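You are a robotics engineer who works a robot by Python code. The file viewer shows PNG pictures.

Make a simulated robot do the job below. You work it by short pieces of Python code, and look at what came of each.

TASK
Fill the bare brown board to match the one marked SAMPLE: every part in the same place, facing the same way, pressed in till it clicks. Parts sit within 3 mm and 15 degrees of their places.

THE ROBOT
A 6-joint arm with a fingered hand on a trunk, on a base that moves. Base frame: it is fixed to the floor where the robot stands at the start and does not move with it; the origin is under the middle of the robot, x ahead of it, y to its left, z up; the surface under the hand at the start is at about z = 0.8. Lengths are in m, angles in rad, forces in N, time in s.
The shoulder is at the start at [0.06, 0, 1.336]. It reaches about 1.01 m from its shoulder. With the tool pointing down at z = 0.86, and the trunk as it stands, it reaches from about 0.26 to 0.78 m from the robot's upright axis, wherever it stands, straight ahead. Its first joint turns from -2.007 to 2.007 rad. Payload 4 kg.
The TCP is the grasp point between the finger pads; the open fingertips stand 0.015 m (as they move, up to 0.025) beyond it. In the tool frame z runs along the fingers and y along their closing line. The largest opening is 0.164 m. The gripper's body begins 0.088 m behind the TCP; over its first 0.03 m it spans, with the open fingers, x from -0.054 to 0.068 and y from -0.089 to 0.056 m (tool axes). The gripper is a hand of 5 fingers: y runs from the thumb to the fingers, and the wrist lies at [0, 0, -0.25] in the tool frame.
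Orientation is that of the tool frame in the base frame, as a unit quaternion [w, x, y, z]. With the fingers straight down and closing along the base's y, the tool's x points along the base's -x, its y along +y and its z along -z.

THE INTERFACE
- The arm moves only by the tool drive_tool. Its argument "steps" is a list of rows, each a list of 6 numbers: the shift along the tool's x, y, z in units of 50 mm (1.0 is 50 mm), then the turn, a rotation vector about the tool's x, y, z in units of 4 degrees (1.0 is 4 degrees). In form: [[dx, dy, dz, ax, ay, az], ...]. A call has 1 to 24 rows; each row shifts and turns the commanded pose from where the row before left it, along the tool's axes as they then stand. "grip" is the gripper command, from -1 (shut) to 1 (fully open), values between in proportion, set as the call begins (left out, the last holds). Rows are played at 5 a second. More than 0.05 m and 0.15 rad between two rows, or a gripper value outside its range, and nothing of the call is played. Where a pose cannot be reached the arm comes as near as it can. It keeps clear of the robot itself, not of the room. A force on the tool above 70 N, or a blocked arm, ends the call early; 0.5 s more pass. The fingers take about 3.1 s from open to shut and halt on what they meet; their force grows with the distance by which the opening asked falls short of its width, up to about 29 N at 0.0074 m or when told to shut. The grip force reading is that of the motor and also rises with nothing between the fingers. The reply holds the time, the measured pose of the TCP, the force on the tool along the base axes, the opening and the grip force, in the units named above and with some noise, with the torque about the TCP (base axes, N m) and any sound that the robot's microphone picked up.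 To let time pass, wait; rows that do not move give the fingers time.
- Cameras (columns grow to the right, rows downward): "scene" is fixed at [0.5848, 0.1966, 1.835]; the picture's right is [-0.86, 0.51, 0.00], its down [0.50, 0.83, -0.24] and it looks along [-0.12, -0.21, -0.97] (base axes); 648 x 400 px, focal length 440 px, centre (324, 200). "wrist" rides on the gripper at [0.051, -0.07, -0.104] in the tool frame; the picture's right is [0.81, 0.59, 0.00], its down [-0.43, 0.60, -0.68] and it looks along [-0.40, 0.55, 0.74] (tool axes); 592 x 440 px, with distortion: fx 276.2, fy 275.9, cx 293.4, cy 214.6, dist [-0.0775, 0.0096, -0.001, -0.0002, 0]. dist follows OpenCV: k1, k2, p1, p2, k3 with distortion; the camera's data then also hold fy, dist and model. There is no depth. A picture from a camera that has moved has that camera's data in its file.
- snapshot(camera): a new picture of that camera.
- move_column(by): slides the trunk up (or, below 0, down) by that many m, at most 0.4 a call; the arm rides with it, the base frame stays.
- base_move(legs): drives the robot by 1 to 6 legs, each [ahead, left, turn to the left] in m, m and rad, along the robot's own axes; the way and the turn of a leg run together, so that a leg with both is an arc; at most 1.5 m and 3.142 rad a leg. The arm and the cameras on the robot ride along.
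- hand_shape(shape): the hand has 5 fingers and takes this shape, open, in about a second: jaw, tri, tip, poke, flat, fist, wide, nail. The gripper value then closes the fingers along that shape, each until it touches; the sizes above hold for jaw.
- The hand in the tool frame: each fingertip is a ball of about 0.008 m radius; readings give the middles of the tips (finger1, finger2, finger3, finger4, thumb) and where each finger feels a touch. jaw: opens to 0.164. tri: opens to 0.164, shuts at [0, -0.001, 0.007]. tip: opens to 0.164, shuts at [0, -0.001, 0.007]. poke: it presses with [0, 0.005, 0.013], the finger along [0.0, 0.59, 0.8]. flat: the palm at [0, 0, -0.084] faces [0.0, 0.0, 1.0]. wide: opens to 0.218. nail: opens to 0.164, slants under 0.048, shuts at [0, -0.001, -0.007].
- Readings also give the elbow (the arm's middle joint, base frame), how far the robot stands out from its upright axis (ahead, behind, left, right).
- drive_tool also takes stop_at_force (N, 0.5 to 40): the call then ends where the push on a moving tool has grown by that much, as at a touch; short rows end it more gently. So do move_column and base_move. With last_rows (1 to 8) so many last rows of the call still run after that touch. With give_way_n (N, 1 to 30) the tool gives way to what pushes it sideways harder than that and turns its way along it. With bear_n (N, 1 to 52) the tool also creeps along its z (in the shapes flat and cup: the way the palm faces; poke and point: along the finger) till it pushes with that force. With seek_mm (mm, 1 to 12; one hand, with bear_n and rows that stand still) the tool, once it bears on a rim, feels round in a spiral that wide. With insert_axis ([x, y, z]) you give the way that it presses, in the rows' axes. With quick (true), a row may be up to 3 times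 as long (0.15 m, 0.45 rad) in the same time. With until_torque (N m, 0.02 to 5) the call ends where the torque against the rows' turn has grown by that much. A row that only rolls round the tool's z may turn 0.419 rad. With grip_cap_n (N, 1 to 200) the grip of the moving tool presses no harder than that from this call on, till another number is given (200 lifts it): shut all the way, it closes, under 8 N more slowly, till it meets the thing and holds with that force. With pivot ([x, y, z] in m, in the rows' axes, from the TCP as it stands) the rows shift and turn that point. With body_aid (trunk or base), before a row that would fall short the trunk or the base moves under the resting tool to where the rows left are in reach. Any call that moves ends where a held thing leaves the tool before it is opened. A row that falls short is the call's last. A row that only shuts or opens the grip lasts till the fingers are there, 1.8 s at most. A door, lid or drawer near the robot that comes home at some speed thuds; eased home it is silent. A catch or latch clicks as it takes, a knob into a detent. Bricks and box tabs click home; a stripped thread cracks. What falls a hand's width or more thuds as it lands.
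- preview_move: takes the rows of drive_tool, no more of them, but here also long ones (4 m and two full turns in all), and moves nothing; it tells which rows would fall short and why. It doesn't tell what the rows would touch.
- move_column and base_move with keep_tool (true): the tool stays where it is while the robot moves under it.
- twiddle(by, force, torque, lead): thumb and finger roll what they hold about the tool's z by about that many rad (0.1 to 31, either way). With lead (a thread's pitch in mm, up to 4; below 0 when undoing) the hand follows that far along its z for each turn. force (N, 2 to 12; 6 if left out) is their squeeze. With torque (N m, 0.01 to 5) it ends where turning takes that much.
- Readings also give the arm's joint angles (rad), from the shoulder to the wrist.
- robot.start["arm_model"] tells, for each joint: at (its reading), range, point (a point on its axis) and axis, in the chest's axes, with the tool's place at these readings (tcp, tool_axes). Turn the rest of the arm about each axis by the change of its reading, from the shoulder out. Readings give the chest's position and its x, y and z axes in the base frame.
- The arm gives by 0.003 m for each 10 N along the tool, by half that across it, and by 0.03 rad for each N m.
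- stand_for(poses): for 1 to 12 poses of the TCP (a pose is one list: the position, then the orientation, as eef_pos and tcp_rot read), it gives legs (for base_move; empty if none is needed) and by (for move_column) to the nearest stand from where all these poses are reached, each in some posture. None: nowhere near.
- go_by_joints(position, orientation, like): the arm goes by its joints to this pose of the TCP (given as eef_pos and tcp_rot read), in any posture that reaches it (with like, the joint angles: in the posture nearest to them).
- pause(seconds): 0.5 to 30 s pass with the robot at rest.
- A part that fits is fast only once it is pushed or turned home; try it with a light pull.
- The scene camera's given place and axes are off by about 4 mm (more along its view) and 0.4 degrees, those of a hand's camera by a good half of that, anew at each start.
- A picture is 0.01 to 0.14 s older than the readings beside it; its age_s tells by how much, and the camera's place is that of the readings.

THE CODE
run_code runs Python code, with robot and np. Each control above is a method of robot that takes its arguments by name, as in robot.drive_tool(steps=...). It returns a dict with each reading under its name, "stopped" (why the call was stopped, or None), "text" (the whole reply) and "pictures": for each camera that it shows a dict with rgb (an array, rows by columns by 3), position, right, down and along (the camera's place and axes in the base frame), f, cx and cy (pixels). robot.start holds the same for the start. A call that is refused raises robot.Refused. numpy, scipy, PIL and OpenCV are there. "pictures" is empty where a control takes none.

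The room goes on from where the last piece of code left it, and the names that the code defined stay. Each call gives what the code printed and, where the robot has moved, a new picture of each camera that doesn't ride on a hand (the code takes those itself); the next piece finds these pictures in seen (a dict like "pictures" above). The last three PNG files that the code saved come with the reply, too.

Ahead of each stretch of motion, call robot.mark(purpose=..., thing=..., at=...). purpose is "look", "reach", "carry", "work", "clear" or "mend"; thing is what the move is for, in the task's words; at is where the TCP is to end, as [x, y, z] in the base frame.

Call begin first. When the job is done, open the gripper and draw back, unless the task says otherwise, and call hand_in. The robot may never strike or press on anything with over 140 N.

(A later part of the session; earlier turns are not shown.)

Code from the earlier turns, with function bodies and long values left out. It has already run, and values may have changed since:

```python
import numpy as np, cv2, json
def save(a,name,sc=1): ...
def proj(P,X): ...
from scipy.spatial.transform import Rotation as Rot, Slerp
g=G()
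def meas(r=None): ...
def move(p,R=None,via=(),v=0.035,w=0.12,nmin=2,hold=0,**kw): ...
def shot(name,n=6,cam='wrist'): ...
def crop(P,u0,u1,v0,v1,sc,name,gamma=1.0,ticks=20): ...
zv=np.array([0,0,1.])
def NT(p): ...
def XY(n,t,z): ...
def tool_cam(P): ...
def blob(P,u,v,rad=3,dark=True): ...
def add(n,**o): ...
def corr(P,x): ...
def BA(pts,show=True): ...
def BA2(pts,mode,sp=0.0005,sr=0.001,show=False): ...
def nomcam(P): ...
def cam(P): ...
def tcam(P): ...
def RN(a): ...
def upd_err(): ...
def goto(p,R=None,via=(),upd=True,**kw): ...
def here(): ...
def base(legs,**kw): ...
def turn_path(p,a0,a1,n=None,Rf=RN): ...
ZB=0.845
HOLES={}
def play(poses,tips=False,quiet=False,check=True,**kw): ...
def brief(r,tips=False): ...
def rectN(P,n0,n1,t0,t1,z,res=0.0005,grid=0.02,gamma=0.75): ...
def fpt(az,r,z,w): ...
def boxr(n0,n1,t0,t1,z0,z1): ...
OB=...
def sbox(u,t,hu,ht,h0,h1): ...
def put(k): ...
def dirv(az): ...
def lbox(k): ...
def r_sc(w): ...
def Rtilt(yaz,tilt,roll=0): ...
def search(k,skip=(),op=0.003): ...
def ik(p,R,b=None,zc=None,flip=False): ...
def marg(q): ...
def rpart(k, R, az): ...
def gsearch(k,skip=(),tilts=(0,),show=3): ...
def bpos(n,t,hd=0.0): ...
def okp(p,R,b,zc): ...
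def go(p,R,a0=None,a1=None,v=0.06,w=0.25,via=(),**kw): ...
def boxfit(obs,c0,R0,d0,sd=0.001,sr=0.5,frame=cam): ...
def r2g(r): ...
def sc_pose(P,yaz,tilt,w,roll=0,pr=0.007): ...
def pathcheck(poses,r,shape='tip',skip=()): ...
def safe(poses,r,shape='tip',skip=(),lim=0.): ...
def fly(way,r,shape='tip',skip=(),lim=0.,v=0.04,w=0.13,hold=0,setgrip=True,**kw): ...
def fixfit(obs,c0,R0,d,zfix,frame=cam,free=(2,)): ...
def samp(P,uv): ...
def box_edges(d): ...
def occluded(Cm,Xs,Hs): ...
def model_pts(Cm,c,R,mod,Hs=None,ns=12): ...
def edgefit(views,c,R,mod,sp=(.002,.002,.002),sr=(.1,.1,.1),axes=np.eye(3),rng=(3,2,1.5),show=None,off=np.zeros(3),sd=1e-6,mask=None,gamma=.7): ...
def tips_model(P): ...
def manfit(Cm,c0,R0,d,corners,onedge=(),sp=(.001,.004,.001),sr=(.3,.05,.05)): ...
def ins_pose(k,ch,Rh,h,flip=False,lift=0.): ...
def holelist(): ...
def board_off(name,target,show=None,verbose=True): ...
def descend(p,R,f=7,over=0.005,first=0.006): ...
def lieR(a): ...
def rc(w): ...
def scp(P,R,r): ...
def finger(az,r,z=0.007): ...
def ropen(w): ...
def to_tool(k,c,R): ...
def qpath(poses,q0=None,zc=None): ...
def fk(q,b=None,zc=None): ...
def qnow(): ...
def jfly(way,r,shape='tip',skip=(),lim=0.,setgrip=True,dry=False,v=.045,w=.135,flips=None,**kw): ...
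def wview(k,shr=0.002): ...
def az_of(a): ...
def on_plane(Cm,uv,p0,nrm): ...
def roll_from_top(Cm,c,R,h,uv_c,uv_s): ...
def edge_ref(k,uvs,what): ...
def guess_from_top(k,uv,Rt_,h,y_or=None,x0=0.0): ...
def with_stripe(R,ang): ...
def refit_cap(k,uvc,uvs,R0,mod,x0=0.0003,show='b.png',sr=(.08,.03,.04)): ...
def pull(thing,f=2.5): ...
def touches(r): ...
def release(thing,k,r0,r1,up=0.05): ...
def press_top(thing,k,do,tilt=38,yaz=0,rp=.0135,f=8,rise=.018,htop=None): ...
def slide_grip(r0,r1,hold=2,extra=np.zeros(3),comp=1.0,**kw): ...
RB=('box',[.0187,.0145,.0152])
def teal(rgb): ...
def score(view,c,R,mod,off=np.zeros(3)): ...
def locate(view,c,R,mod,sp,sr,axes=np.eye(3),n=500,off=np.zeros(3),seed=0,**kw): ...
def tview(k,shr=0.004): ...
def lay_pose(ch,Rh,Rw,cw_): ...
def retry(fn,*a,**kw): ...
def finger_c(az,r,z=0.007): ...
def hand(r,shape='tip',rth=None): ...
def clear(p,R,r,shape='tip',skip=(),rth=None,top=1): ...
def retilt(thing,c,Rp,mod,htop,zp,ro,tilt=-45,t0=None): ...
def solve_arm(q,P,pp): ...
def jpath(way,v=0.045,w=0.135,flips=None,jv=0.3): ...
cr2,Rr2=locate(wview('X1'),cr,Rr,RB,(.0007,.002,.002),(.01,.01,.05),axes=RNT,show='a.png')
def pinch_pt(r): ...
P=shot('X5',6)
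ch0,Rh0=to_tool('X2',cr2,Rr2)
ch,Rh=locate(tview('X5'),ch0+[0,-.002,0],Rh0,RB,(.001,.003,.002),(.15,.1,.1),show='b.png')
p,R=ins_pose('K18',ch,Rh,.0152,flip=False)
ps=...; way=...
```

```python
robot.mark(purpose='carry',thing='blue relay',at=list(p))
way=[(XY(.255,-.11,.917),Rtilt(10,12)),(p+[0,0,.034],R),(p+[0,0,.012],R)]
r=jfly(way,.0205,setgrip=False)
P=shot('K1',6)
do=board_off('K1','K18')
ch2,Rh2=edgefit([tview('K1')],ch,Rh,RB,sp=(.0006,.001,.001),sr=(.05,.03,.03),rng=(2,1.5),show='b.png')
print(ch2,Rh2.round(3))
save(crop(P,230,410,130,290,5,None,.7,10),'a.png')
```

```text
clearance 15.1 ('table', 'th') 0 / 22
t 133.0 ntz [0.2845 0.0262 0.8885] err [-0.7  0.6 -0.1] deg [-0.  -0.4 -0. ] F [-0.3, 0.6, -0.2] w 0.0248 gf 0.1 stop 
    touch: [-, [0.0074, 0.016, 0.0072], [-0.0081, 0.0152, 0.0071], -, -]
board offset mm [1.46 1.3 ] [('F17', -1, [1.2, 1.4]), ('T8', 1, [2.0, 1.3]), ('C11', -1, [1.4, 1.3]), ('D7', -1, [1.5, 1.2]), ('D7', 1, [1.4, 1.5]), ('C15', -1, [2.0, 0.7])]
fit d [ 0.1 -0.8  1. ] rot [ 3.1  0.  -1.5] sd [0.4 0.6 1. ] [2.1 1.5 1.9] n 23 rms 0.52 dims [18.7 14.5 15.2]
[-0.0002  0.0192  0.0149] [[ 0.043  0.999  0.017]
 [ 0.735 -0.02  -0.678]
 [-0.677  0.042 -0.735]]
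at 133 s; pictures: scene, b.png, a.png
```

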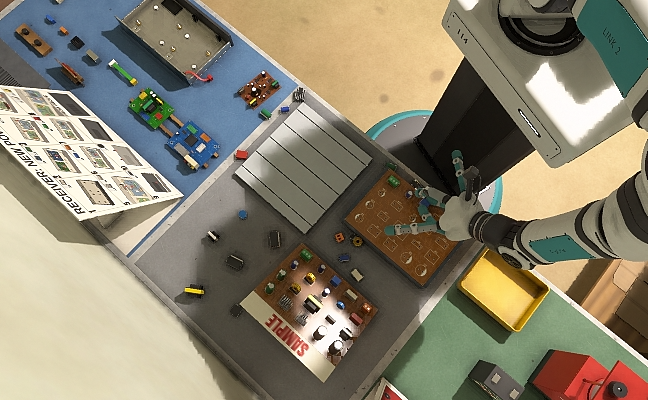

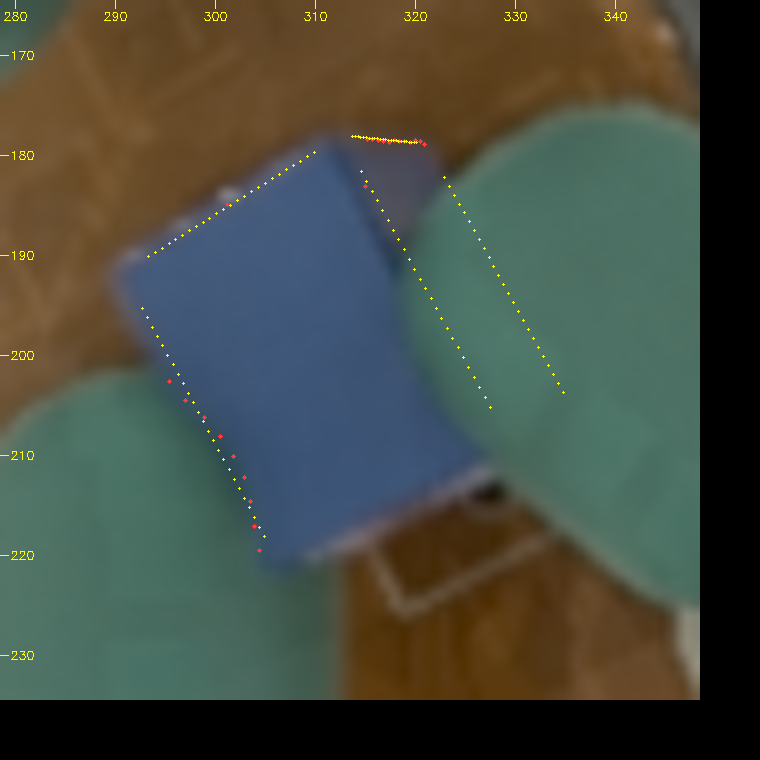

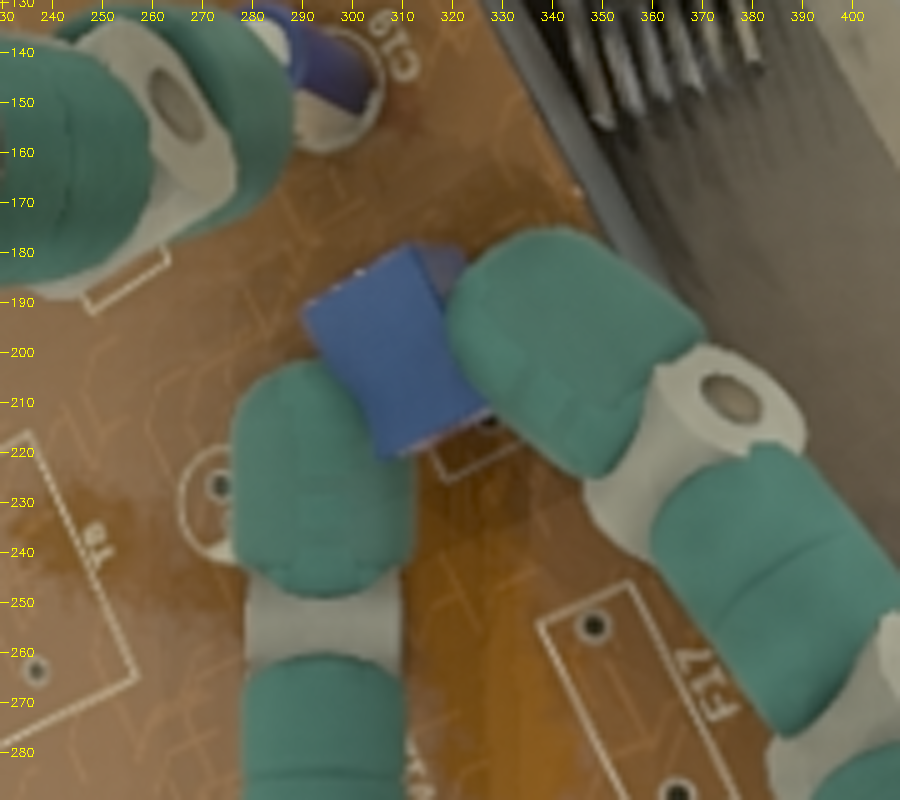

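```python
ch2,Rh2=locate(tview('K1',.002),ch+[0,-.003,0],Rh,RB,(.0007,.003,.002),(.15,.06,.06),show='b.png')
print(ch2,Rh2.round(3))
save(crop(P,280,340,165,235,14,None,.6,5),'a.png')
print(g.last['fingertips'])
```

```text
coarse [0.2 1.5 0.1] [ 1.1 -0.9 -3.5] 24.1
fit d [-0.7  0.6  1.5] rot [ 0.6 -1.2 -1.5] sd [0.7 0.8 1.4] [2. 2. 2.] n 35 rms 0.59 dims [18.7 14.5 15.2]
[-0.0008  0.0192  0.0154] [[ 0.111  0.994  0.   ]
 [ 0.714 -0.079 -0.696]
 [-0.692  0.078 -0.718]]
[[0.1134, -0.0364, -0.011], [0.012, 0.0161, 0.0067], [-0.0129, 0.0173, 0.006], [-0.1132, -0.0374, -0.0107], [0.0008, -0.0204, 0.0075]]
at 133 s; pictures: b.png, a.png
```

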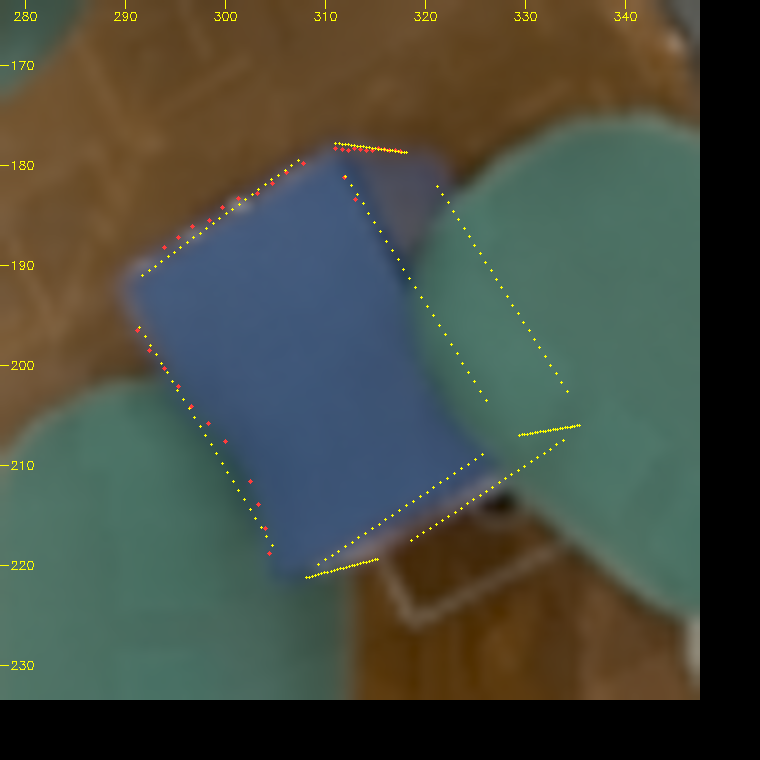

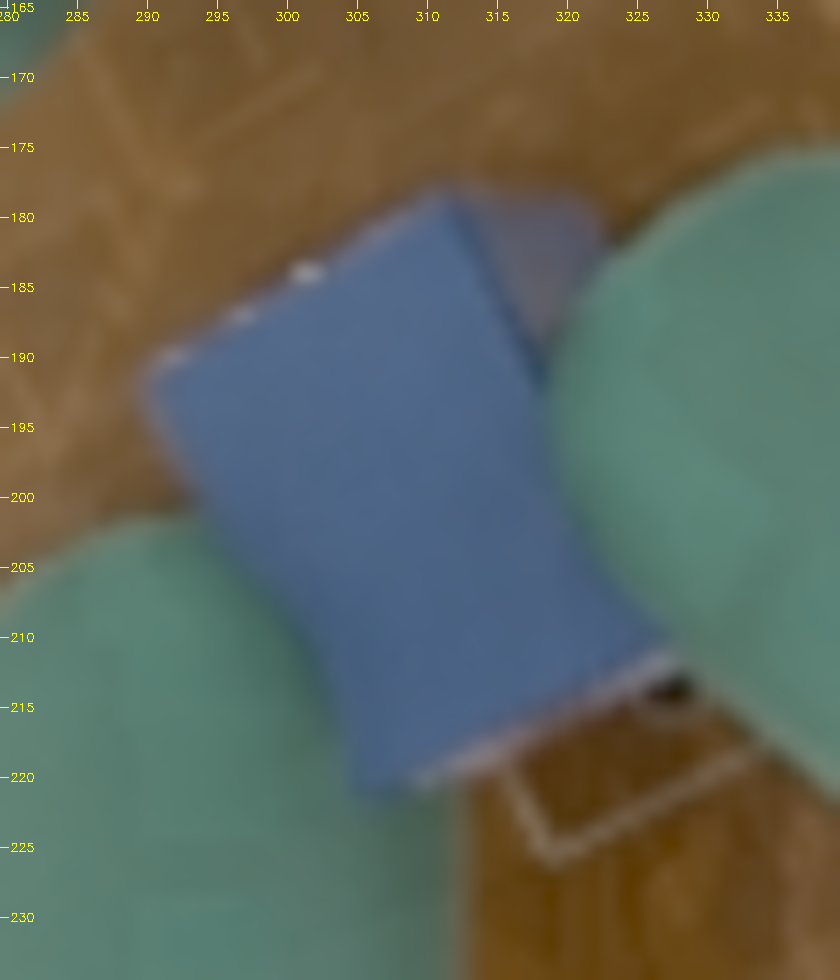

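```python
Cm=tcam('K1')
corn=[((-1,-1,1),(289.5,191.3)),((-1,1,1),(311.3,177.5)),((1,-1,1),(305.3,222.0)),((-1,1,-1),(321.8,178.8))]
one=[((1,-1,1),(1,1,1),(320,214.5)),((-1,1,1),(1,1,1),(317.6,190.5))]
ch2,Rh2=manfit(Cm,ch+[0,-.002,0],Rh,RB[1],corn,one,sp=(.0006,.003,.003),sr=(.2,.08,.08))
print(ch2,Rh2.round(3))
# same for X5
Cm5=tcam('X5'); print([proj(Cm5,ch+Rh@(np.array(s)*RB[1]/2)).round(1) for s,_ in corn])
p2,R2=ins_pose('K18',ch2,Rh2,.0152); print(NT(p2-p)*1e3,np.degrees(Rot.from_matrix(R2@R.T).as_rotvec()))
```

```text
res [ 0.5  0.4  0.2  1.1 -0.6  0.7 -0.4 -0.3 -1.1 -0.7  0.9 -0.1 -0.3  0.2  0.7 -0.7] d [ 0.5 -0.3 -0.9] [ 1.8  3.1 -3. ]
[0.0003 0.0177 0.013 ] [[ 0.023  0.999 -0.038]
 [ 0.719 -0.044 -0.694]
 [-0.695 -0.011 -0.719]]
[array([291.9, 192.8]), array([314.2, 179.6]), array([306.8, 223.3]), array([322.7, 181.8])]
[-1.1599  0.3407 -2.4027] [ 2.9509 -3.594   0.0528]
at 133 s; pictures: none, as the robot has not moved
```

```python
Rn=np.array([[0,.707,-.707],[1,0,0],[0,-.707,-.707]]).T
ch2,Rh2=manfit(Cm,ch2*[0,1,1],Rn,RB[1],corn,one,sp=(.0005,.003,.003),sr=(.2,.03,.03))
print(ch2,Rh2.round(3))
p2,R2=ins_pose('K18',ch2,Rh2,.0152); print(NT(p2-p)*1e3,np.degrees(Rot.from_matrix(R2@R.T).as_rotvec()))
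robot.mark(purpose='work',thing='blue relay',at=list(p2+do))
r=descend(p2+do,R2,f=7)
P=shot('K2',6); save(crop(P,250,390,150,270,6,None,.7,10),'a.png')
```

```text
res [ 0.3  0.2  0.4  1.1 -0.8  0.7 -0.6 -0.2 -1.  -0.8  0.6 -0.  -0.   0.1  0.3 -1.2] d [ 0.3 -0.1 -0.1] [ 1.1  0.5 -2.1]
[0.0003 0.0176 0.0128] [[ 0.021  0.999 -0.032]
 [ 0.72  -0.037 -0.693]
 [-0.693 -0.009 -0.72 ]]
[-0.9878  0.2804 -2.5893] [ 2.9558 -3.2013  0.2113]
t 135.7 ntz [0.2853 0.0278 0.8741] err [  0.2   1.8 -14.4] deg [ 2.9 -3.3  0.2] F [-0.9, -0.3, 0.0] w 0.0245 gf 0.1 stop stopped in row 11: the force on the tool changed by as much 
    touch: [-, [0.0083, 0.0167, 0.0067], [-0.0066, 0.0167, 0.0068], -, -]
vs seat (n,t,z mm) [-0.2  0.9  0.1]
at 136 s; pictures: scene, a.png
```

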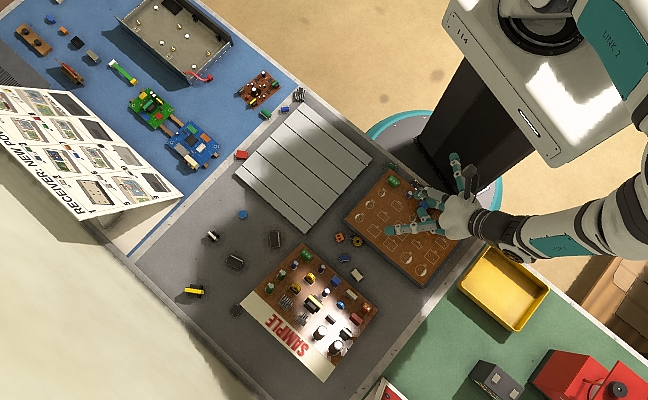

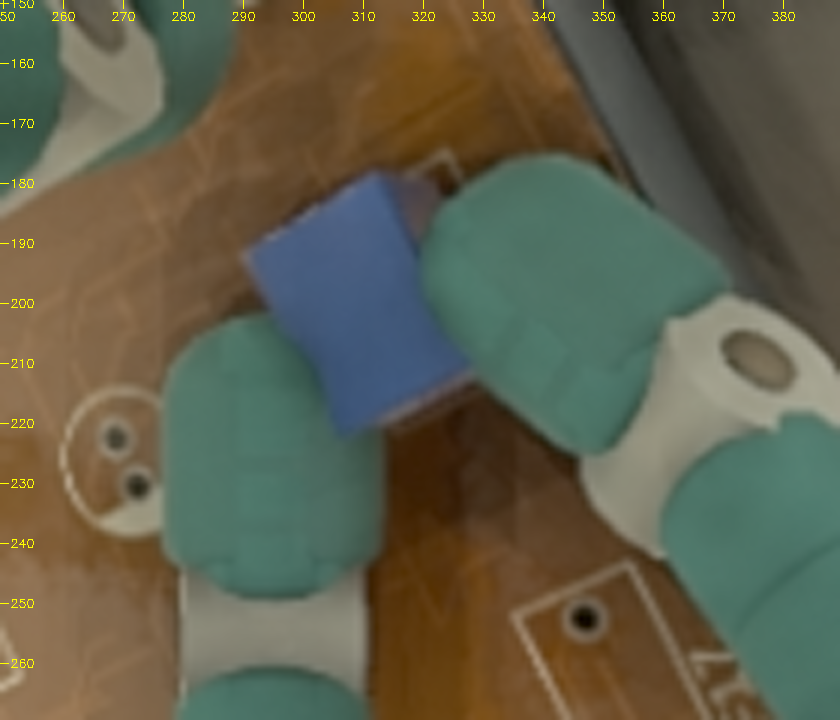

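```python
print(g.last['text'])
do2=board_off('K2','K18')
corn2=[((-1,-1,1),(290.0,192.2)),((-1,1,1),(312.0,178.0)),((1,-1,1),(306,222.6)),((-1,1,-1),(322,179.8))]
a=crop(P,280,345,165,235,12,None,.6,5)
Cw=cam('K2'); n_,t_,pt_=HOLES['K18']
def dot(a,uv,u0,v0,sc,col): cv2.circle(a,tuple(((uv-[u0,v0]+.5)*sc).astype(int).tolist()),3,col,-1)
for s in(-1,1):
    dot(a,proj(Cw,XY(n_,t_+s*pt_/2,ZB)+do2),280,165,12,(255,0,0))
    for s2 in(-1,1):
        dot(a,proj(Cw,XY(n_+s2*.00725,t_+s*.00935,ZB)+do2),280,165,12,(255,255,0)); dot(a,proj(Cw,XY(n_+s2*.00725,t_+s*.00935,ZB+.0152)+do2),280,165,12,(0,255,0))
save(a,'a.png')
for uv in[(324,174.3)]: print(NT(on_plane(Cw,uv,np.array([0,0,ZB]),zv)-do2)-[n_,t_,0])
print(NT(on_plane(cam('K1'),(319,226),np.array([0,0,ZB]),zv)-do)-[n_,t_,0])
print(NT(on_plane(cam('K1'),(327.3,213.8),np.array([0,0,ZB]),zv)-do)-[n_,t_,0])
```

```text
t: 135.7
eef_pos: [0.2631, 0.1137, 0.8741]
tcp_rot: [0.069, -0.128, 0.918, -0.368]
wrist_force: [-0.9, -0.3, 0.0]
moment: [0.01, 0.01, 0.03]
width: 0.0245
grasp_force: 0.1
shape: tip
fingertips: [[0.1134, -0.0364, -0.011], [0.013, 0.0167, 0.0064], [-0.0119, 0.0172, 0.0073], [-0.1132, -0.0374, -0.0107], [0.0008, -0.0204, 0.0075]]
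touch: [-, [0.0083, 0.0167, 0.0067], [-0.0066, 0.0167, 0.0068], -, -]
joint angles: [-1.059, 1.094, 0.0, 2.138, -0.911, 0.707, 0.15]
elbow: [0.2066, 0.2728, 1.462]
joints allow a turn about the tool's z of: [2.793, -3.142]
trunk travel left (down, up): [-0.864, 0.126]
robot x, y, heading: [-0.013, -0.0121, 0.0]
stands out: [0.403, 0.326, 0.381, 0.308]
chest position: [-0.0166, -0.0124, 1.3354]
chest axes: [[1.0, -0.0002, -0.0006], [0.0002, 1.0, -0.0024], [0.0006, 0.0024, 1.0]]
stopped in row 11: the force on the tool changed by as much as was asked; the commanded pose now lies on the row's line, as far along as the tool got
board offset mm [0.1  2.12] [('F17', -1, [0.3, 1.9]), ('C13', -1, [0.1, 2.5]), ('D7', -1, [-0.4, 1.7]), ('D7', 1, [-0.6, 1.8]), ('C15', 1, [0.6, -2.4]), ('C15', -1, [0.5, 2.5])]
[-0.0086 -0.0108  0.845 ]
[0.0088 0.0108 0.845 ]
[0.0004 0.0064 0.845 ]
at 136 s; pictures: a.png
```

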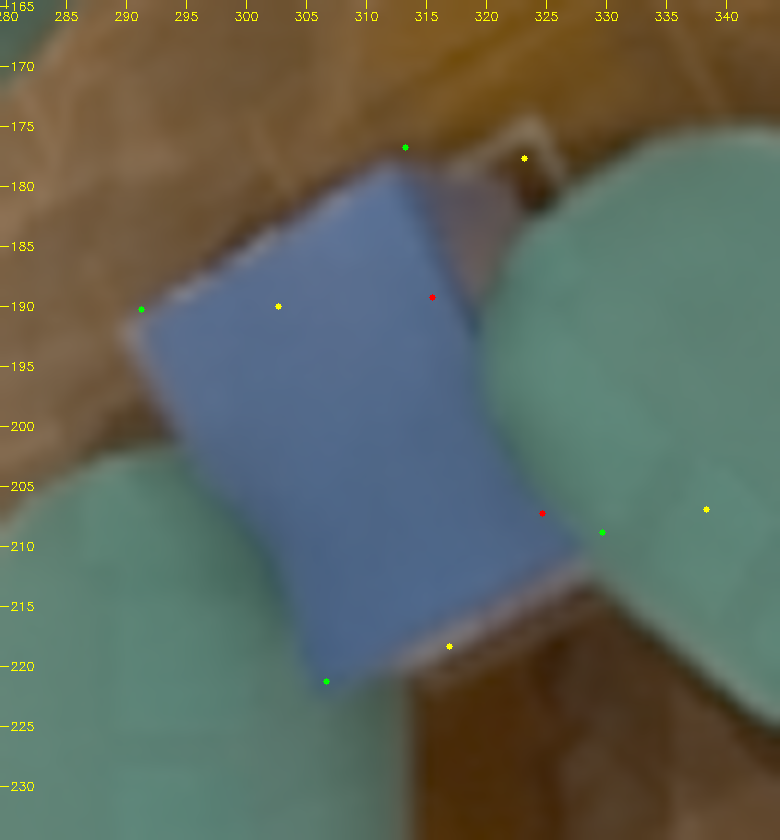

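```python
robot.mark(purpose='work',thing='blue relay',at=list(here()-[0,0,.002]))
z0=meas()[0][2]
r=move(g.p-[0,0,.006],v=.0015,stop_at_force=12)
print('dz',(meas()[0][2]-z0)*1e3)
P=shot('K3',6); save(crop(P,280,345,165,235,12,None,.6,5),'a.png')
```

```text
t 137.4 ntz [0.2848 0.0271 0.871 ] err [-0.2 -0.8  2.9] deg [-0.1  0.2 -0.1] F [-0.5, 0.3, 7.5] w 0.0247 gf 0.1 stop 
    touch: [-, [0.0082, 0.0151, 0.0071], [-0.0069, 0.0149, 0.0054], -, -]
    heard: snap
dz -3.0999999999999917
at 137 s; pictures: scene, a.png
```

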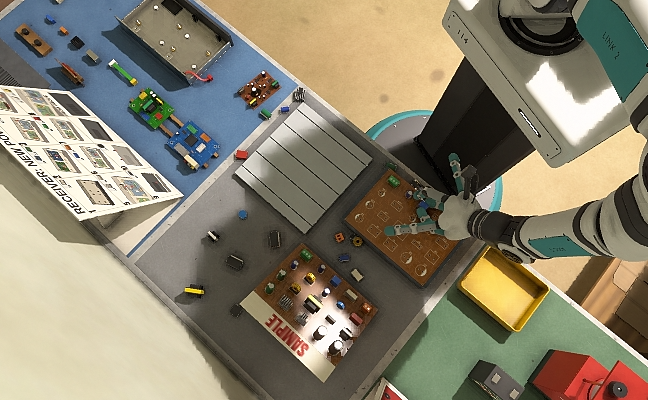

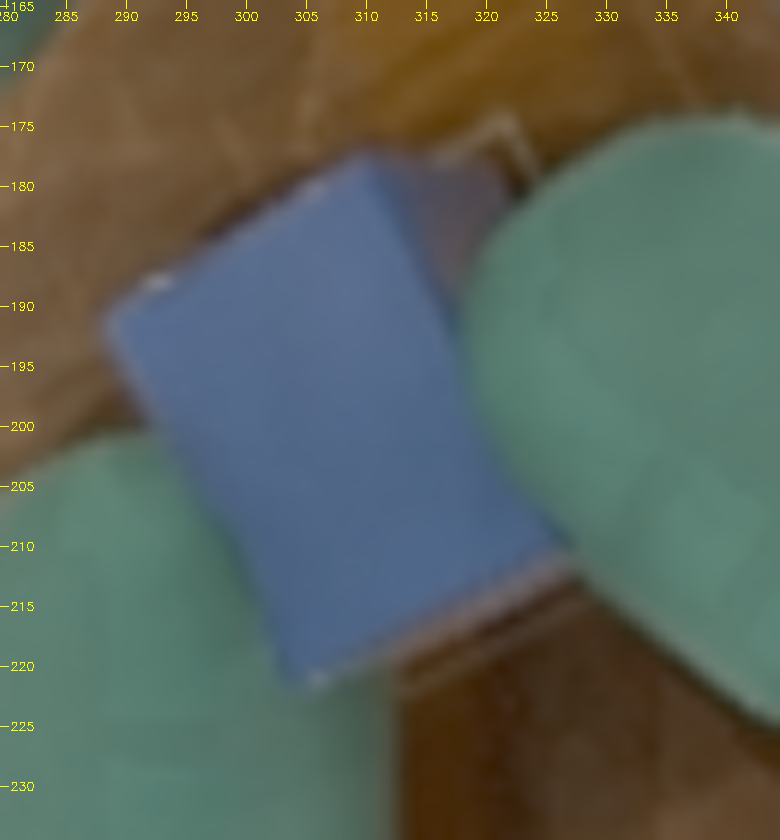

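```python
robot.mark(purpose='clear',thing='blue relay',at=list(here()-g.R[:,1]*.012+[0,0,.004]))
r=slide_grip(.0205,.0355,hold=1,extra=np.array([0,0,.004]))
put('K18')
P=shot('K4',6); save(crop(P,230,410,130,290,5,None,.7,10),'a.png'); print(r['fingertips'])
```

```text
t 138.7 ntz [0.2841 0.0172 0.8819] err [-0.1 -2.   1.4] deg [-0.3  0.  -0.1] F [1.1, -3.6, 2.3] w 0.0588 gf 0.0 stop 
    touch: [-, [0.0093, 0.0362, 0.006], [-0.007, 0.0346, 0.0042], -, -]
[[0.1134, -0.0364, -0.011], [0.0142, 0.035, 0.0052], [-0.0134, 0.0341, 0.005], [-0.1132, -0.0374, -0.0107], [0.0007, -0.0347, 0.0072]]
at 139 s; pictures: scene, a.png
```

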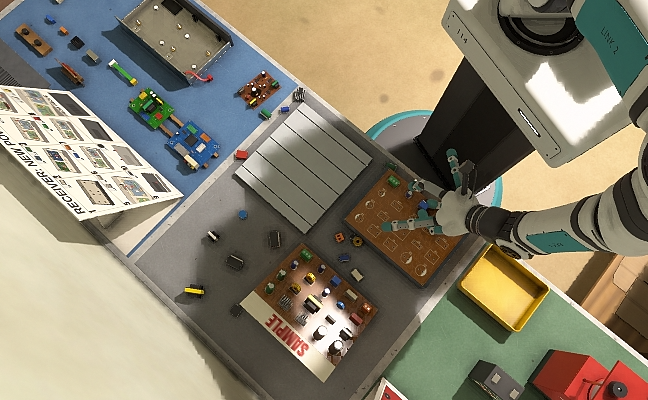

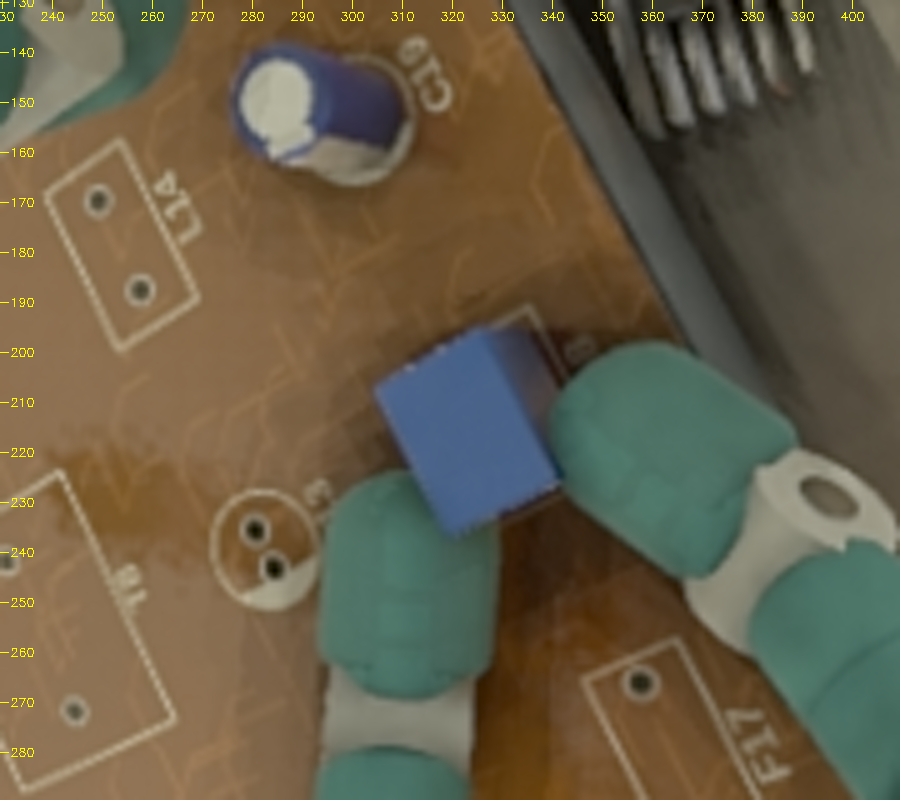

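```python
s=robot.snapshot(camera='wrist'); print(s['text'])
P=shot('K5',6); save(crop(P,230,410,130,290,5,None,.7,10),'a.png')
```

```text
taken
at 139 s; pictures: a.png
```

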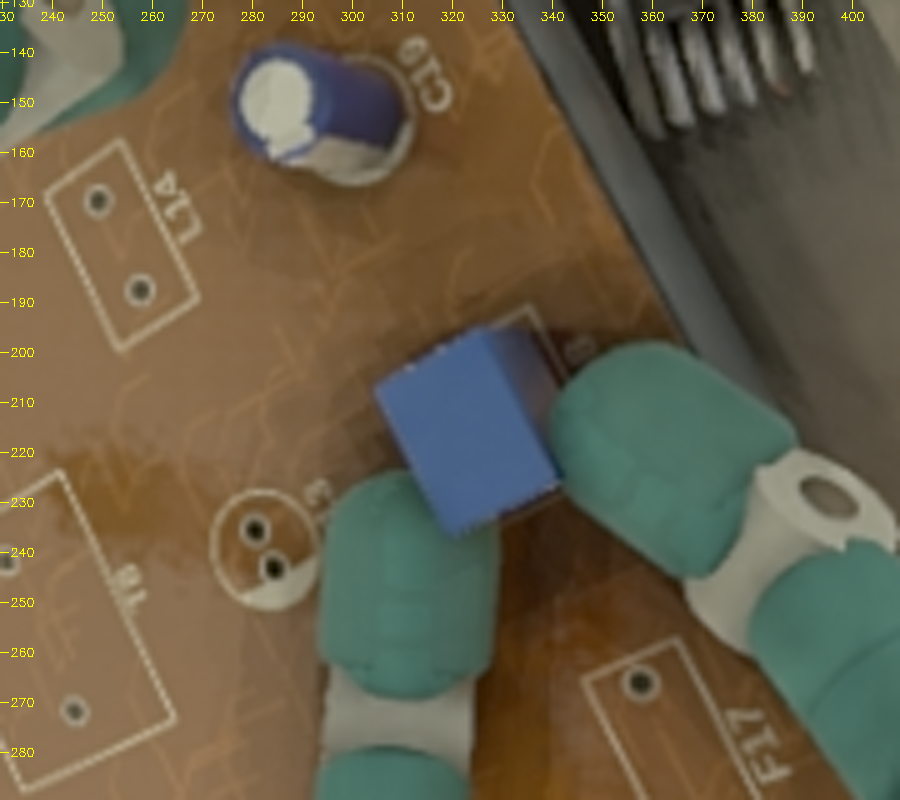

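```python
for k,P_ in g.pics.items():
    r_=P_.get('r')
    if not r_ or 'fingertips' not in r_: continue
    f=np.array(r_['fingertips'])
    if r_['t']<30: continue
    off=(f[1,0]*.809-f[1,1]*.588,-f[2,0]*.809-f[2,1]*.588)
    print(k,r_['t'],r_.get('shape'),'f2',(f[1]*1e3).round(1),'f3',(f[2]*1e3).round(1),'th',(f[4]*1e3).round(1),'f1',(f[0]*1e3).round(0),'off',np.round(np.array(off)*1e3,1),'gf',r_['grasp_force'],(touches(r_) or '')[:70])
save(np.clip(g.pics['K5']['avg'],0,255).astype(np.uint8),'a.png'); save(np.clip(g.pics['K3']['avg'],0,255).astype(np.uint8),'b.png')
```

```text
I 35.2 tip f2 [15.5 21.1  7.3] f3 [-15.1  21.7   6.5] th [ -0.6 -25.4   6.9] f1 [112. -37. -11.] off [ 0.1 -0.5] gf 0.0 
J 38.0 tip f2 [21.2 28.6  6.9] f3 [-20.8  29.2   7.5] th [ -0.7 -35.3   7.2] f1 [112. -37. -11.] off [ 0.3 -0.3] gf 0.1 
SJ 38.0 tip f2 [21.2 28.6  6.9] f3 [-20.8  29.2   7.5] th [ -0.7 -35.3   7.2] f1 [112. -37. -11.] off [ 0.3 -0.3] gf 0.1 
K 39.5 tip f2 [21.2 28.6  6.9] f3 [-20.8  29.2   7.5] th [ -0.7 -35.3   7.2] f1 [112. -37. -11.] off [ 0.3 -0.3] gf 0.0 
L 42.4 tip f2 [16.4 20.1  8.7] f3 [-16.1  19.6   7.4] th [  0.9 -24.2   7. ] f1 [112. -37. -11.] off [1.4 1.5] gf 0.1 touch: [-, [0.0089, 0.0189, 0.0082], [-0.0107, 0.0202, 0.0058], -, -]
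M 43.9 tip f2 [15.7 18.5  8.5] f3 [-17.5  19.1   7.8] th [ -0.2 -20.9   6.3] f1 [110. -36.  -7.] off [1.8 2.9] gf 0.1 touch: [-, [0.0109, 0.0181, 0.0071], [-0.009, 0.0194, 0.0077], -, -]
N 49.2 tip f2 [13.9 17.   7.7] f3 [-13.9  17.1   7.1] th [ -0.2 -20.9   6.3] f1 [113. -38. -10.] off [1.2 1.2] gf 0.0 touch: [-, [0.0094, 0.0173, 0.0064], [-0.0087, 0.0169, 0.0067], -, -]
O 97.0 tip f2 [18.2 28.3  6.7] f3 [-18.3  24.6   6.8] th [  0.  -30.6   6.2] f1 [112. -36. -10.] off [-1.9  0.3] gf 0.1 touch: [-, [0.0276, 0.0484, -0.0037], -, -, -]
O2 53.2 tip f2 [13.9 17.   7.7] f3 [-13.7  18.    7. ] th [ -0.2 -20.9   6.3] f1 [113. -38. -10.] off [1.2 0.5] gf 0.0 touch: [-, [0.0097, 0.0184, 0.0093], [-0.0092, 0.0177, 0.0071], -, -]
Q 58.8 tip f2 [18.4 24.6  6.9] f3 [-16.6  24.2   7.4] th [  0.2 -29.2   6.3] f1 [112. -37. -11.] off [ 0.4 -0.8] gf 0.1 
SQ 58.8 tip f2 [18.4 24.6  6.9] f3 [-16.6  24.2   7.4] th [  0.2 -29.2   6.3] f1 [112. -37. -11.] off [ 0.4 -0.8] gf 0.1 
Q2 61.7 tip f2 [12.4 11.3  5. ] f3 [-12.3  11.6   4.8] th [  0.  -12.2   2.5] f1 [105. -34.  -5.] off [3.4 3.1] gf 0.1 touch: [-, [0.0058, 0.0123, 0.0066], [-0.0064, 0.0116, 0.007], -, -]
Q3 63.5 tip f2 [12.1 14.8  6.6] f3 [-12.1  14.7   7.5] th [ -0.1 -19.7   6.9] f1 [112. -36. -10.] off [1.1 1.1] gf 0.1 touch: [-, [0.0054, 0.0159, 0.0093], [-0.0051, 0.0156, 0.0094], -, -]
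U 67.2 tip f2 [10.9 14.7  6.7] f3 [-11.5  15.7   6.9] th [ -0.4 -18.6   6.1] f1 [112. -36. -11.] off [0.2 0.1] gf 0.1 touch: [-, [0.0055, 0.0165, 0.0085], [-0.0052, 0.0159, 0.0091], -, -]
V 71.3 tip f2 [21.8 25.9  7. ] f3 [-19.   25.9   7.2] th [ -0.3 -33.2   6.1] f1 [112. -36. -11.] off [2.4 0.1] gf 0.1 touch: [-, [0.0269, 0.0414, 0.0011], [-0.0253, 0.0406, 0.0014], -, -]
X1 121.9 tip f2 [22.2 30.   6.3] f3 [-22.1  30.    7.3] th [ -0.2 -36.8   7. ] f1 [113. -36. -11.] off [0.3 0.2] gf 0.0 
X2 123.4 tip f2 [15.3 19.5  5.7] f3 [-13.6  18.9   6.3] th [  0.5 -22.4   6.2] f1 [113. -36. -11.] off [ 0.9 -0.1] gf 0.0 touch: [-, [0.0082, 0.0192, 0.0058], [-0.0067, 0.0188, 0.0069], -, -]
X3 124.9 tip f2 [13.9 18.6  7.3] f3 [-14.8  19.3   7.6] th [  0.1 -23.5   7. ] f1 [113. -36. -11.] off [0.3 0.6] gf 0.1 touch: [-, [0.007, 0.0198, 0.0075], [-0.0081, 0.0199, 0.0075], -, -]
X4 124.9 tip f2 [13.9 18.6  7.3] f3 [-14.8  19.3   7.6] th [  0.1 -23.5   7. ] f1 [113. -36. -11.] off [0.3 0.6] gf 0.1 touch: [-, [0.007, 0.0198, 0.0075], [-0.0081, 0.0199, 0.0075], -, -]
SX 80.6 tip f2 [13.7 18.9  6.7] f3 [-13.   17.3   6.9] th [ -0.2 -21.4   6.8] f1 [104. -34.  -4.] off [-0.   0.3] gf 0.1 
X5 126.8 tip f2 [14.5 20.5  9. ] f3 [-14.1  19.3   8.3] th [  0.8 -20.4   7.5] f1 [113. -36. -11.] off [-0.3  0.1] gf 0.1 touch: [-, [0.0079, 0.0206, 0.0075], [-0.0067, 0.0193, 0.0084], -, -]
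X6 84.0 tip f2 [10.8  8.5  3.8] f3 [-11.1   9.    3.8] th [-0.7 -9.7  2.6] f1 [ 96. -31.   3.] off [3.7 3.7] gf 7.9 touch: [-, [0.0062, 0.0085, 0.0065], [-0.0058, 0.0077, 0.0061], -, [0.
X7 84.0 tip f2 [10.8  8.5  3.8] f3 [-11.1   9.    3.8] th [-0.7 -9.7  2.6] f1 [ 96. -31.   3.] off [3.7 3.7] gf 7.9 touch: [-, [0.0062, 0.0085, 0.0065], [-0.0058, 0.0077, 0.0061], -, [0.
Y 84.9 tip f2 [11.1 16.5  7.3] f3 [-11.4  16.    6.8] th [ -0.7 -18.2   7.2] f1 [112. -36. -10.] off [-0.7 -0.2] gf 0.1 touch: [-, [0.0059, 0.0164, 0.0092], [-0.0055, 0.0159, 0.0089], -, -]
Y2 89.8 tip f2 [10.8 13.9  5.9] f3 [-10.5  14.4   7.1] th [ -0.7 -18.2   7.2] f1 [112. -36. -10.] off [0.6 0. ] gf 0.0 touch: [-, [0.0048, 0.013, 0.0088], [-0.0062, 0.0144, 0.009], -, -]
PT 99.9 tip f2 [ 8.2 10.3  6.3] f3 [-7.4 10.4  6.3] th [ -0.2 -13.1   5.8] f1 [113. -38. -12.] off [ 0.6 -0.1] gf 0.1 
PT2 102.2 tip f2 [ 8.2 10.3  6.3] f3 [-7.7  8.7  6.6] th [  0.1 -14.2   6.4] f1 [113. -38. -12.] off [0.6 1.1] gf 0.1 touch: [-, [0.0054, 0.014, 0.0121], [-0.0062, 0.0164, 0.0111], -, -]
Z 105.3 tip f2 [22.  30.3  6.9] f3 [-22.3  29.7   6.2] th [ -0.3 -36.9   6.9] f1 [113. -38. -12.] off [-0.   0.6] gf 0.2 
Z2 106.6 tip f2 [18.9 25.5  6.3] f3 [-20.3  26.9   5.8] th [ -0.1 -33.8   5.9] f1 [112. -37. -10.] off [0.3 0.6] gf 0.1 
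Z3 108.5 tip f2 [18.9 25.5  6.3] f3 [-20.3  26.9   5.8] th [ -0.1 -33.8   5.9] f1 [112. -37. -10.] off [0.3 0.6] gf 0.1 
Z4 109.9 tip f2 [13.3  9.7  3.3] f3 [-13.9  11.4   4.5] th [  0.6 -11.1   1. ] f1 [104. -34.  -4.] off [5.1 4.5] gf 11.3 touch: [-, [0.0073, 0.0111, 0.0045], [-0.008, 0.0111, 0.004], -, -]
Z5 111.2 tip f2 [13.5 19.1  7.6] f3 [-14.   19.6   8. ] th [ -0.4 -21.6   7.3] f1 [113. -36. -11.] off [-0.3 -0.2] gf 0.1 touch: [-, [0.0083, 0.0187, 0.0091], [-0.007, 0.0185, 0.0084], -, -]
V2 116.3 tip f2 [15.  29.   5.9] f3 [-15.   28.6   5.7] th [  0.3 -33.4   7. ] f1 [113. -36. -11.] off [-4.9 -4.7] gf 0.2 touch: [-, [0.0255, 0.0509, -0.0069], [-0.0258, 0.0511, -0.0072], -, -
V3 117.4 tip f2 [21.1 28.3  7.1] f3 [-22.1  28.5   7.2] th [ -0.2 -35.2   7.2] f1 [113. -36. -11.] off [0.4 1.1] gf 0.1 
K1 133.0 tip f2 [12.  16.1  6.7] f3 [-12.9  17.3   6. ] th [  0.8 -20.4   7.5] f1 [113. -36. -11.] off [0.2 0.3] gf 0.1 touch: [-, [0.0074, 0.016, 0.0072], [-0.0081, 0.0152, 0.0071], -, -]
K2 135.7 tip f2 [13.  16.7  6.4] f3 [-11.9  17.2   7.3] th [  0.8 -20.4   7.5] f1 [113. -36. -11.] off [ 0.7 -0.5] gf 0.1 touch: [-, [0.0083, 0.0167, 0.0067], [-0.0066, 0.0167, 0.0068], -, -]
K3 137.4 tip f2 [13.2 14.7  6.1] f3 [-11.2  15.8   5.9] th [  0.8 -20.4   7.5] f1 [113. -36. -11.] off [ 2.  -0.2] gf 0.1 touch: [-, [0.0082, 0.0151, 0.0071], [-0.0069, 0.0149, 0.0054], -, -]
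K4 138.7 tip f2 [14.2 35.   5.2] f3 [-13.4  34.1   5. ] th [  0.7 -34.7   7.2] f1 [113. -36. -11.] off [-9.1 -9.2] gf 0.0 touch: [-, [0.0093, 0.0362, 0.006], [-0.007, 0.0346, 0.0042], -, -]
K5 138.7 tip f2 [14.2 35.   5.2] f3 [-13.4  34.1   5. ] th [  0.7 -34.7   7.2] f1 [113. -36. -11.] off [-9.1 -9.2] gf 0.0 touch: [-, [0.0093, 0.0362, 0.006], [-0.007, 0.0346, 0.0042], -, -]
at 139 s; pictures: a.png, b.png
```

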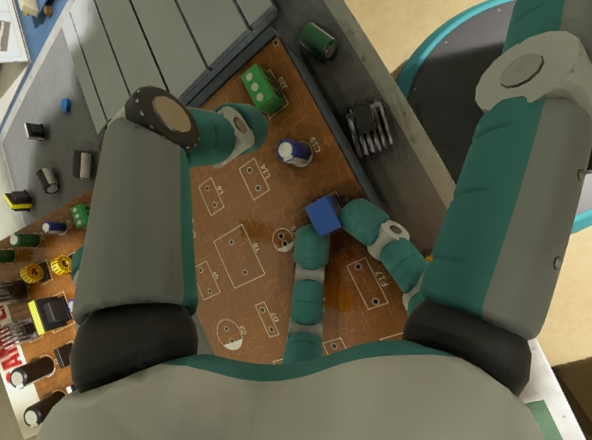

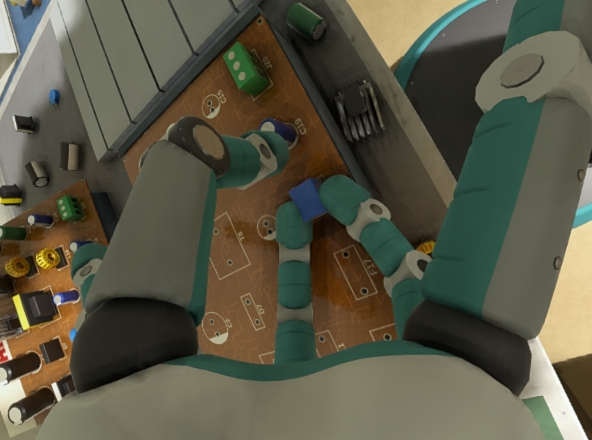

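```python
r=robot.pause(seconds=1.0); g.last=r; brief(r,True)
```

```text
t 139.7 ntz [0.2852 0.0184 0.8807] err [ 0.6 -0.5  0.2] deg [-0.2 -0.1 -0. ] F [-0.3, -0.8, 0.4] w 0.0547 gf 0.0 stop 
    mean force: [0.2, -0.37, 1.13]
    tips [[0.1134, -0.0364, -0.011], [0.0197, 0.0297, 0.0073], [-0.0198, 0.0286, 0.0075], [-0.1132, -0.0374, -0.0107], [-0.0005, -0.0364, 0.0071]] q [-1.04, 1.075, 0.0, 2.166, -0.941, 0.703, 0.164]
at 140 s; pictures: scene
```

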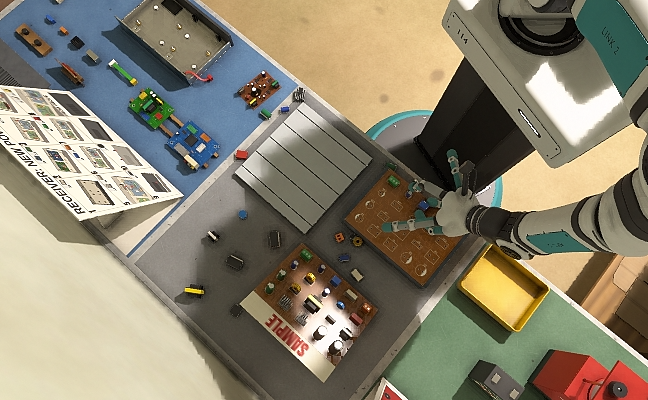

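```python
upd_err()
S=shot('S1',8,'scene'); Cs=cam('S1')
save(rectN(Cs,.41,.58,-.14,.10,.808,res=.00022,grid=.02),'a.png')
# which wrist pictures see that zone
for k in g.pics:
    P_=g.pics[k]
    if 'dist' in P_ and 'r' in P_:
        try:
            Cw=cam(k); X=XY(.48,-.02,.81); uv=proj(Cw,X)
            if (X-Cw['position'])@Cw['along']>0 and 0<uv[0]<592 and 0<uv[1]<340: print(k,uv.round(0),round(np.linalg.norm(X-Cw['position']),3))
        except Exception as e: pass
for k,(c,Rb,h) in OB.items(): print(k,NT(c).round(3),(h*1e3).round(0))
```

```text
W0 [387. 262.] 0.612
A [278. 223.] 0.384
B [292.   4.] 0.205
E [552.   0.] 0.158
X1 [523. 136.] 0.421
X2 [522. 128.] 0.417
X3 [509. 107.] 0.422
X4 [509. 107.] 0.422
X5 [510. 107.] 0.422
X6 [499. 119.] 0.423
X7 [499. 119.] 0.423
Y [494. 130.] 0.423
Z [588. 107.] 0.253
K1 [154. 248.] 0.322
K2 [152. 242.] 0.316
K3 [150. 244.] 0.315
K4 [162. 251.] 0.32
K5 [162. 251.] 0.32
table [ 0.557 -0.1    0.785] [ 342. 1100.   15.]
plate [ 0.385 -0.25   0.801] [126. 114.  11.]
holder [0.346 0.027 0.818] [ 83. 124.  27.]
pcb1 [ 0.308 -0.491  0.798] [50. 49.  8.]
pcb1p [ 0.308 -0.491  0.806] [48. 39. 16.]
pcb1c [ 0.315 -0.478  0.815] [15. 12. 25.]
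pcb2 [ 0.535 -0.504  0.801] [52. 75. 11.]
card [ 0.73  -0.609  0.92 ] [100. 191. 130.]
wall [ 0.865 -0.1    1.195] [  35. 1100.  405.]
bin [0.295 0.302 0.825] [75. 98. 35.]
sample [ 0.628 -0.009  0.862] [102. 115.   2.]
stand [ 0.617 -0.009  0.804] [ 82. 106.  14.]
stand2 [ 0.66  -0.009  0.825] [ 40. 106.  35.]
sJ20 [ 0.551 -0.094  0.836] [ 6. 12.  8.]
sC19 [ 0.551 -0.049  0.838] [ 6.  6. 10.]
sK18 [ 0.551 -0.007  0.836] [ 8. 10.  8.]
sF17 [0.552 0.038 0.835] [ 5. 13.  7.]
sJ16 [0.552 0.081 0.836] [6. 8. 8.]
sC15 [ 0.584 -0.098  0.854] [ 6.  6. 10.]
sL14 [ 0.584 -0.053  0.856] [ 6. 11. 12.]
sC13 [ 0.585 -0.007  0.854] [ 6.  6. 10.]
sV12 [0.585 0.034 0.854] [ 3.  9. 10.]
sC11 [0.586 0.078 0.853] [ 6. 13.  8.]
sC10 [ 0.619 -0.102  0.873] [ 8.  8. 12.]
sL9 [ 0.619 -0.061  0.873] [ 6. 11. 12.]
sT8 [ 0.618 -0.011  0.877] [14. 18. 16.]
sD7 [0.621 0.038 0.871] [ 3. 11.  9.]
sL6 [0.62  0.08  0.873] [10. 12. 12.]
sC5 [ 0.655 -0.1    0.891] [ 8.  8. 12.]
sQ4 [ 0.654 -0.055  0.893] [ 8. 12. 15.]
sQ3 [ 0.654 -0.007  0.893] [ 8. 12. 15.]
sC2 [0.653 0.038 0.895] [11. 11. 18.]
sC1 [0.653 0.08  0.896] [11. 11. 18.]
bJ20 [ 0.284 -0.058  0.853] [ 6. 12.  9.]
lred [ 0.46  -0.386  0.806] [ 8. 13.  6.]
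lhsR [ 0.247 -0.386  0.808] [15. 12.  8.]
lblR [ 0.302 -0.388  0.806] [10.  6.  6.]
lgrR [ 0.342 -0.415  0.808] [12.  8.  8.]
ldisc [ 0.569 -0.283  0.803] [10.  9.  3.]
lbk1 [ 0.565 -0.183  0.811] [18. 11. 11.]
lbk2 [ 0.664 -0.216  0.811] [18. 11. 11.]
lrect [ 0.742 -0.137  0.803] [ 9. 11.  3.]
lorange [ 0.461 -0.072  0.806] [8. 8. 6.]
lblC [ 0.491 -0.03   0.806] [10.  6.  6.]
lcream [0.502 0.016 0.805] [ 7. 13.  5.]
ltorB [ 0.441 -0.034  0.806] [12. 11.  6.]
lgrF [ 0.245 -0.089  0.808] [12.  8.  8.]
lhsF [ 0.245 -0.016  0.808] [15. 12.  8.]
ltorF [0.24  0.095 0.806] [12. 11.  6.]
ltrS [ 0.653 -0.292  0.814] [11. 12. 13.]
ltrB [ 0.772 -0.24   0.817] [14. 19. 18.]
pcb2c [ 0.57  -0.509  0.812] [17. 70. 21.]
bC19 [ 0.284 -0.012  0.855] [ 6.  6. 10.]
bK18 [0.284 0.029 0.853] [7. 9. 8.]
at 140 s; pictures: a.png
```

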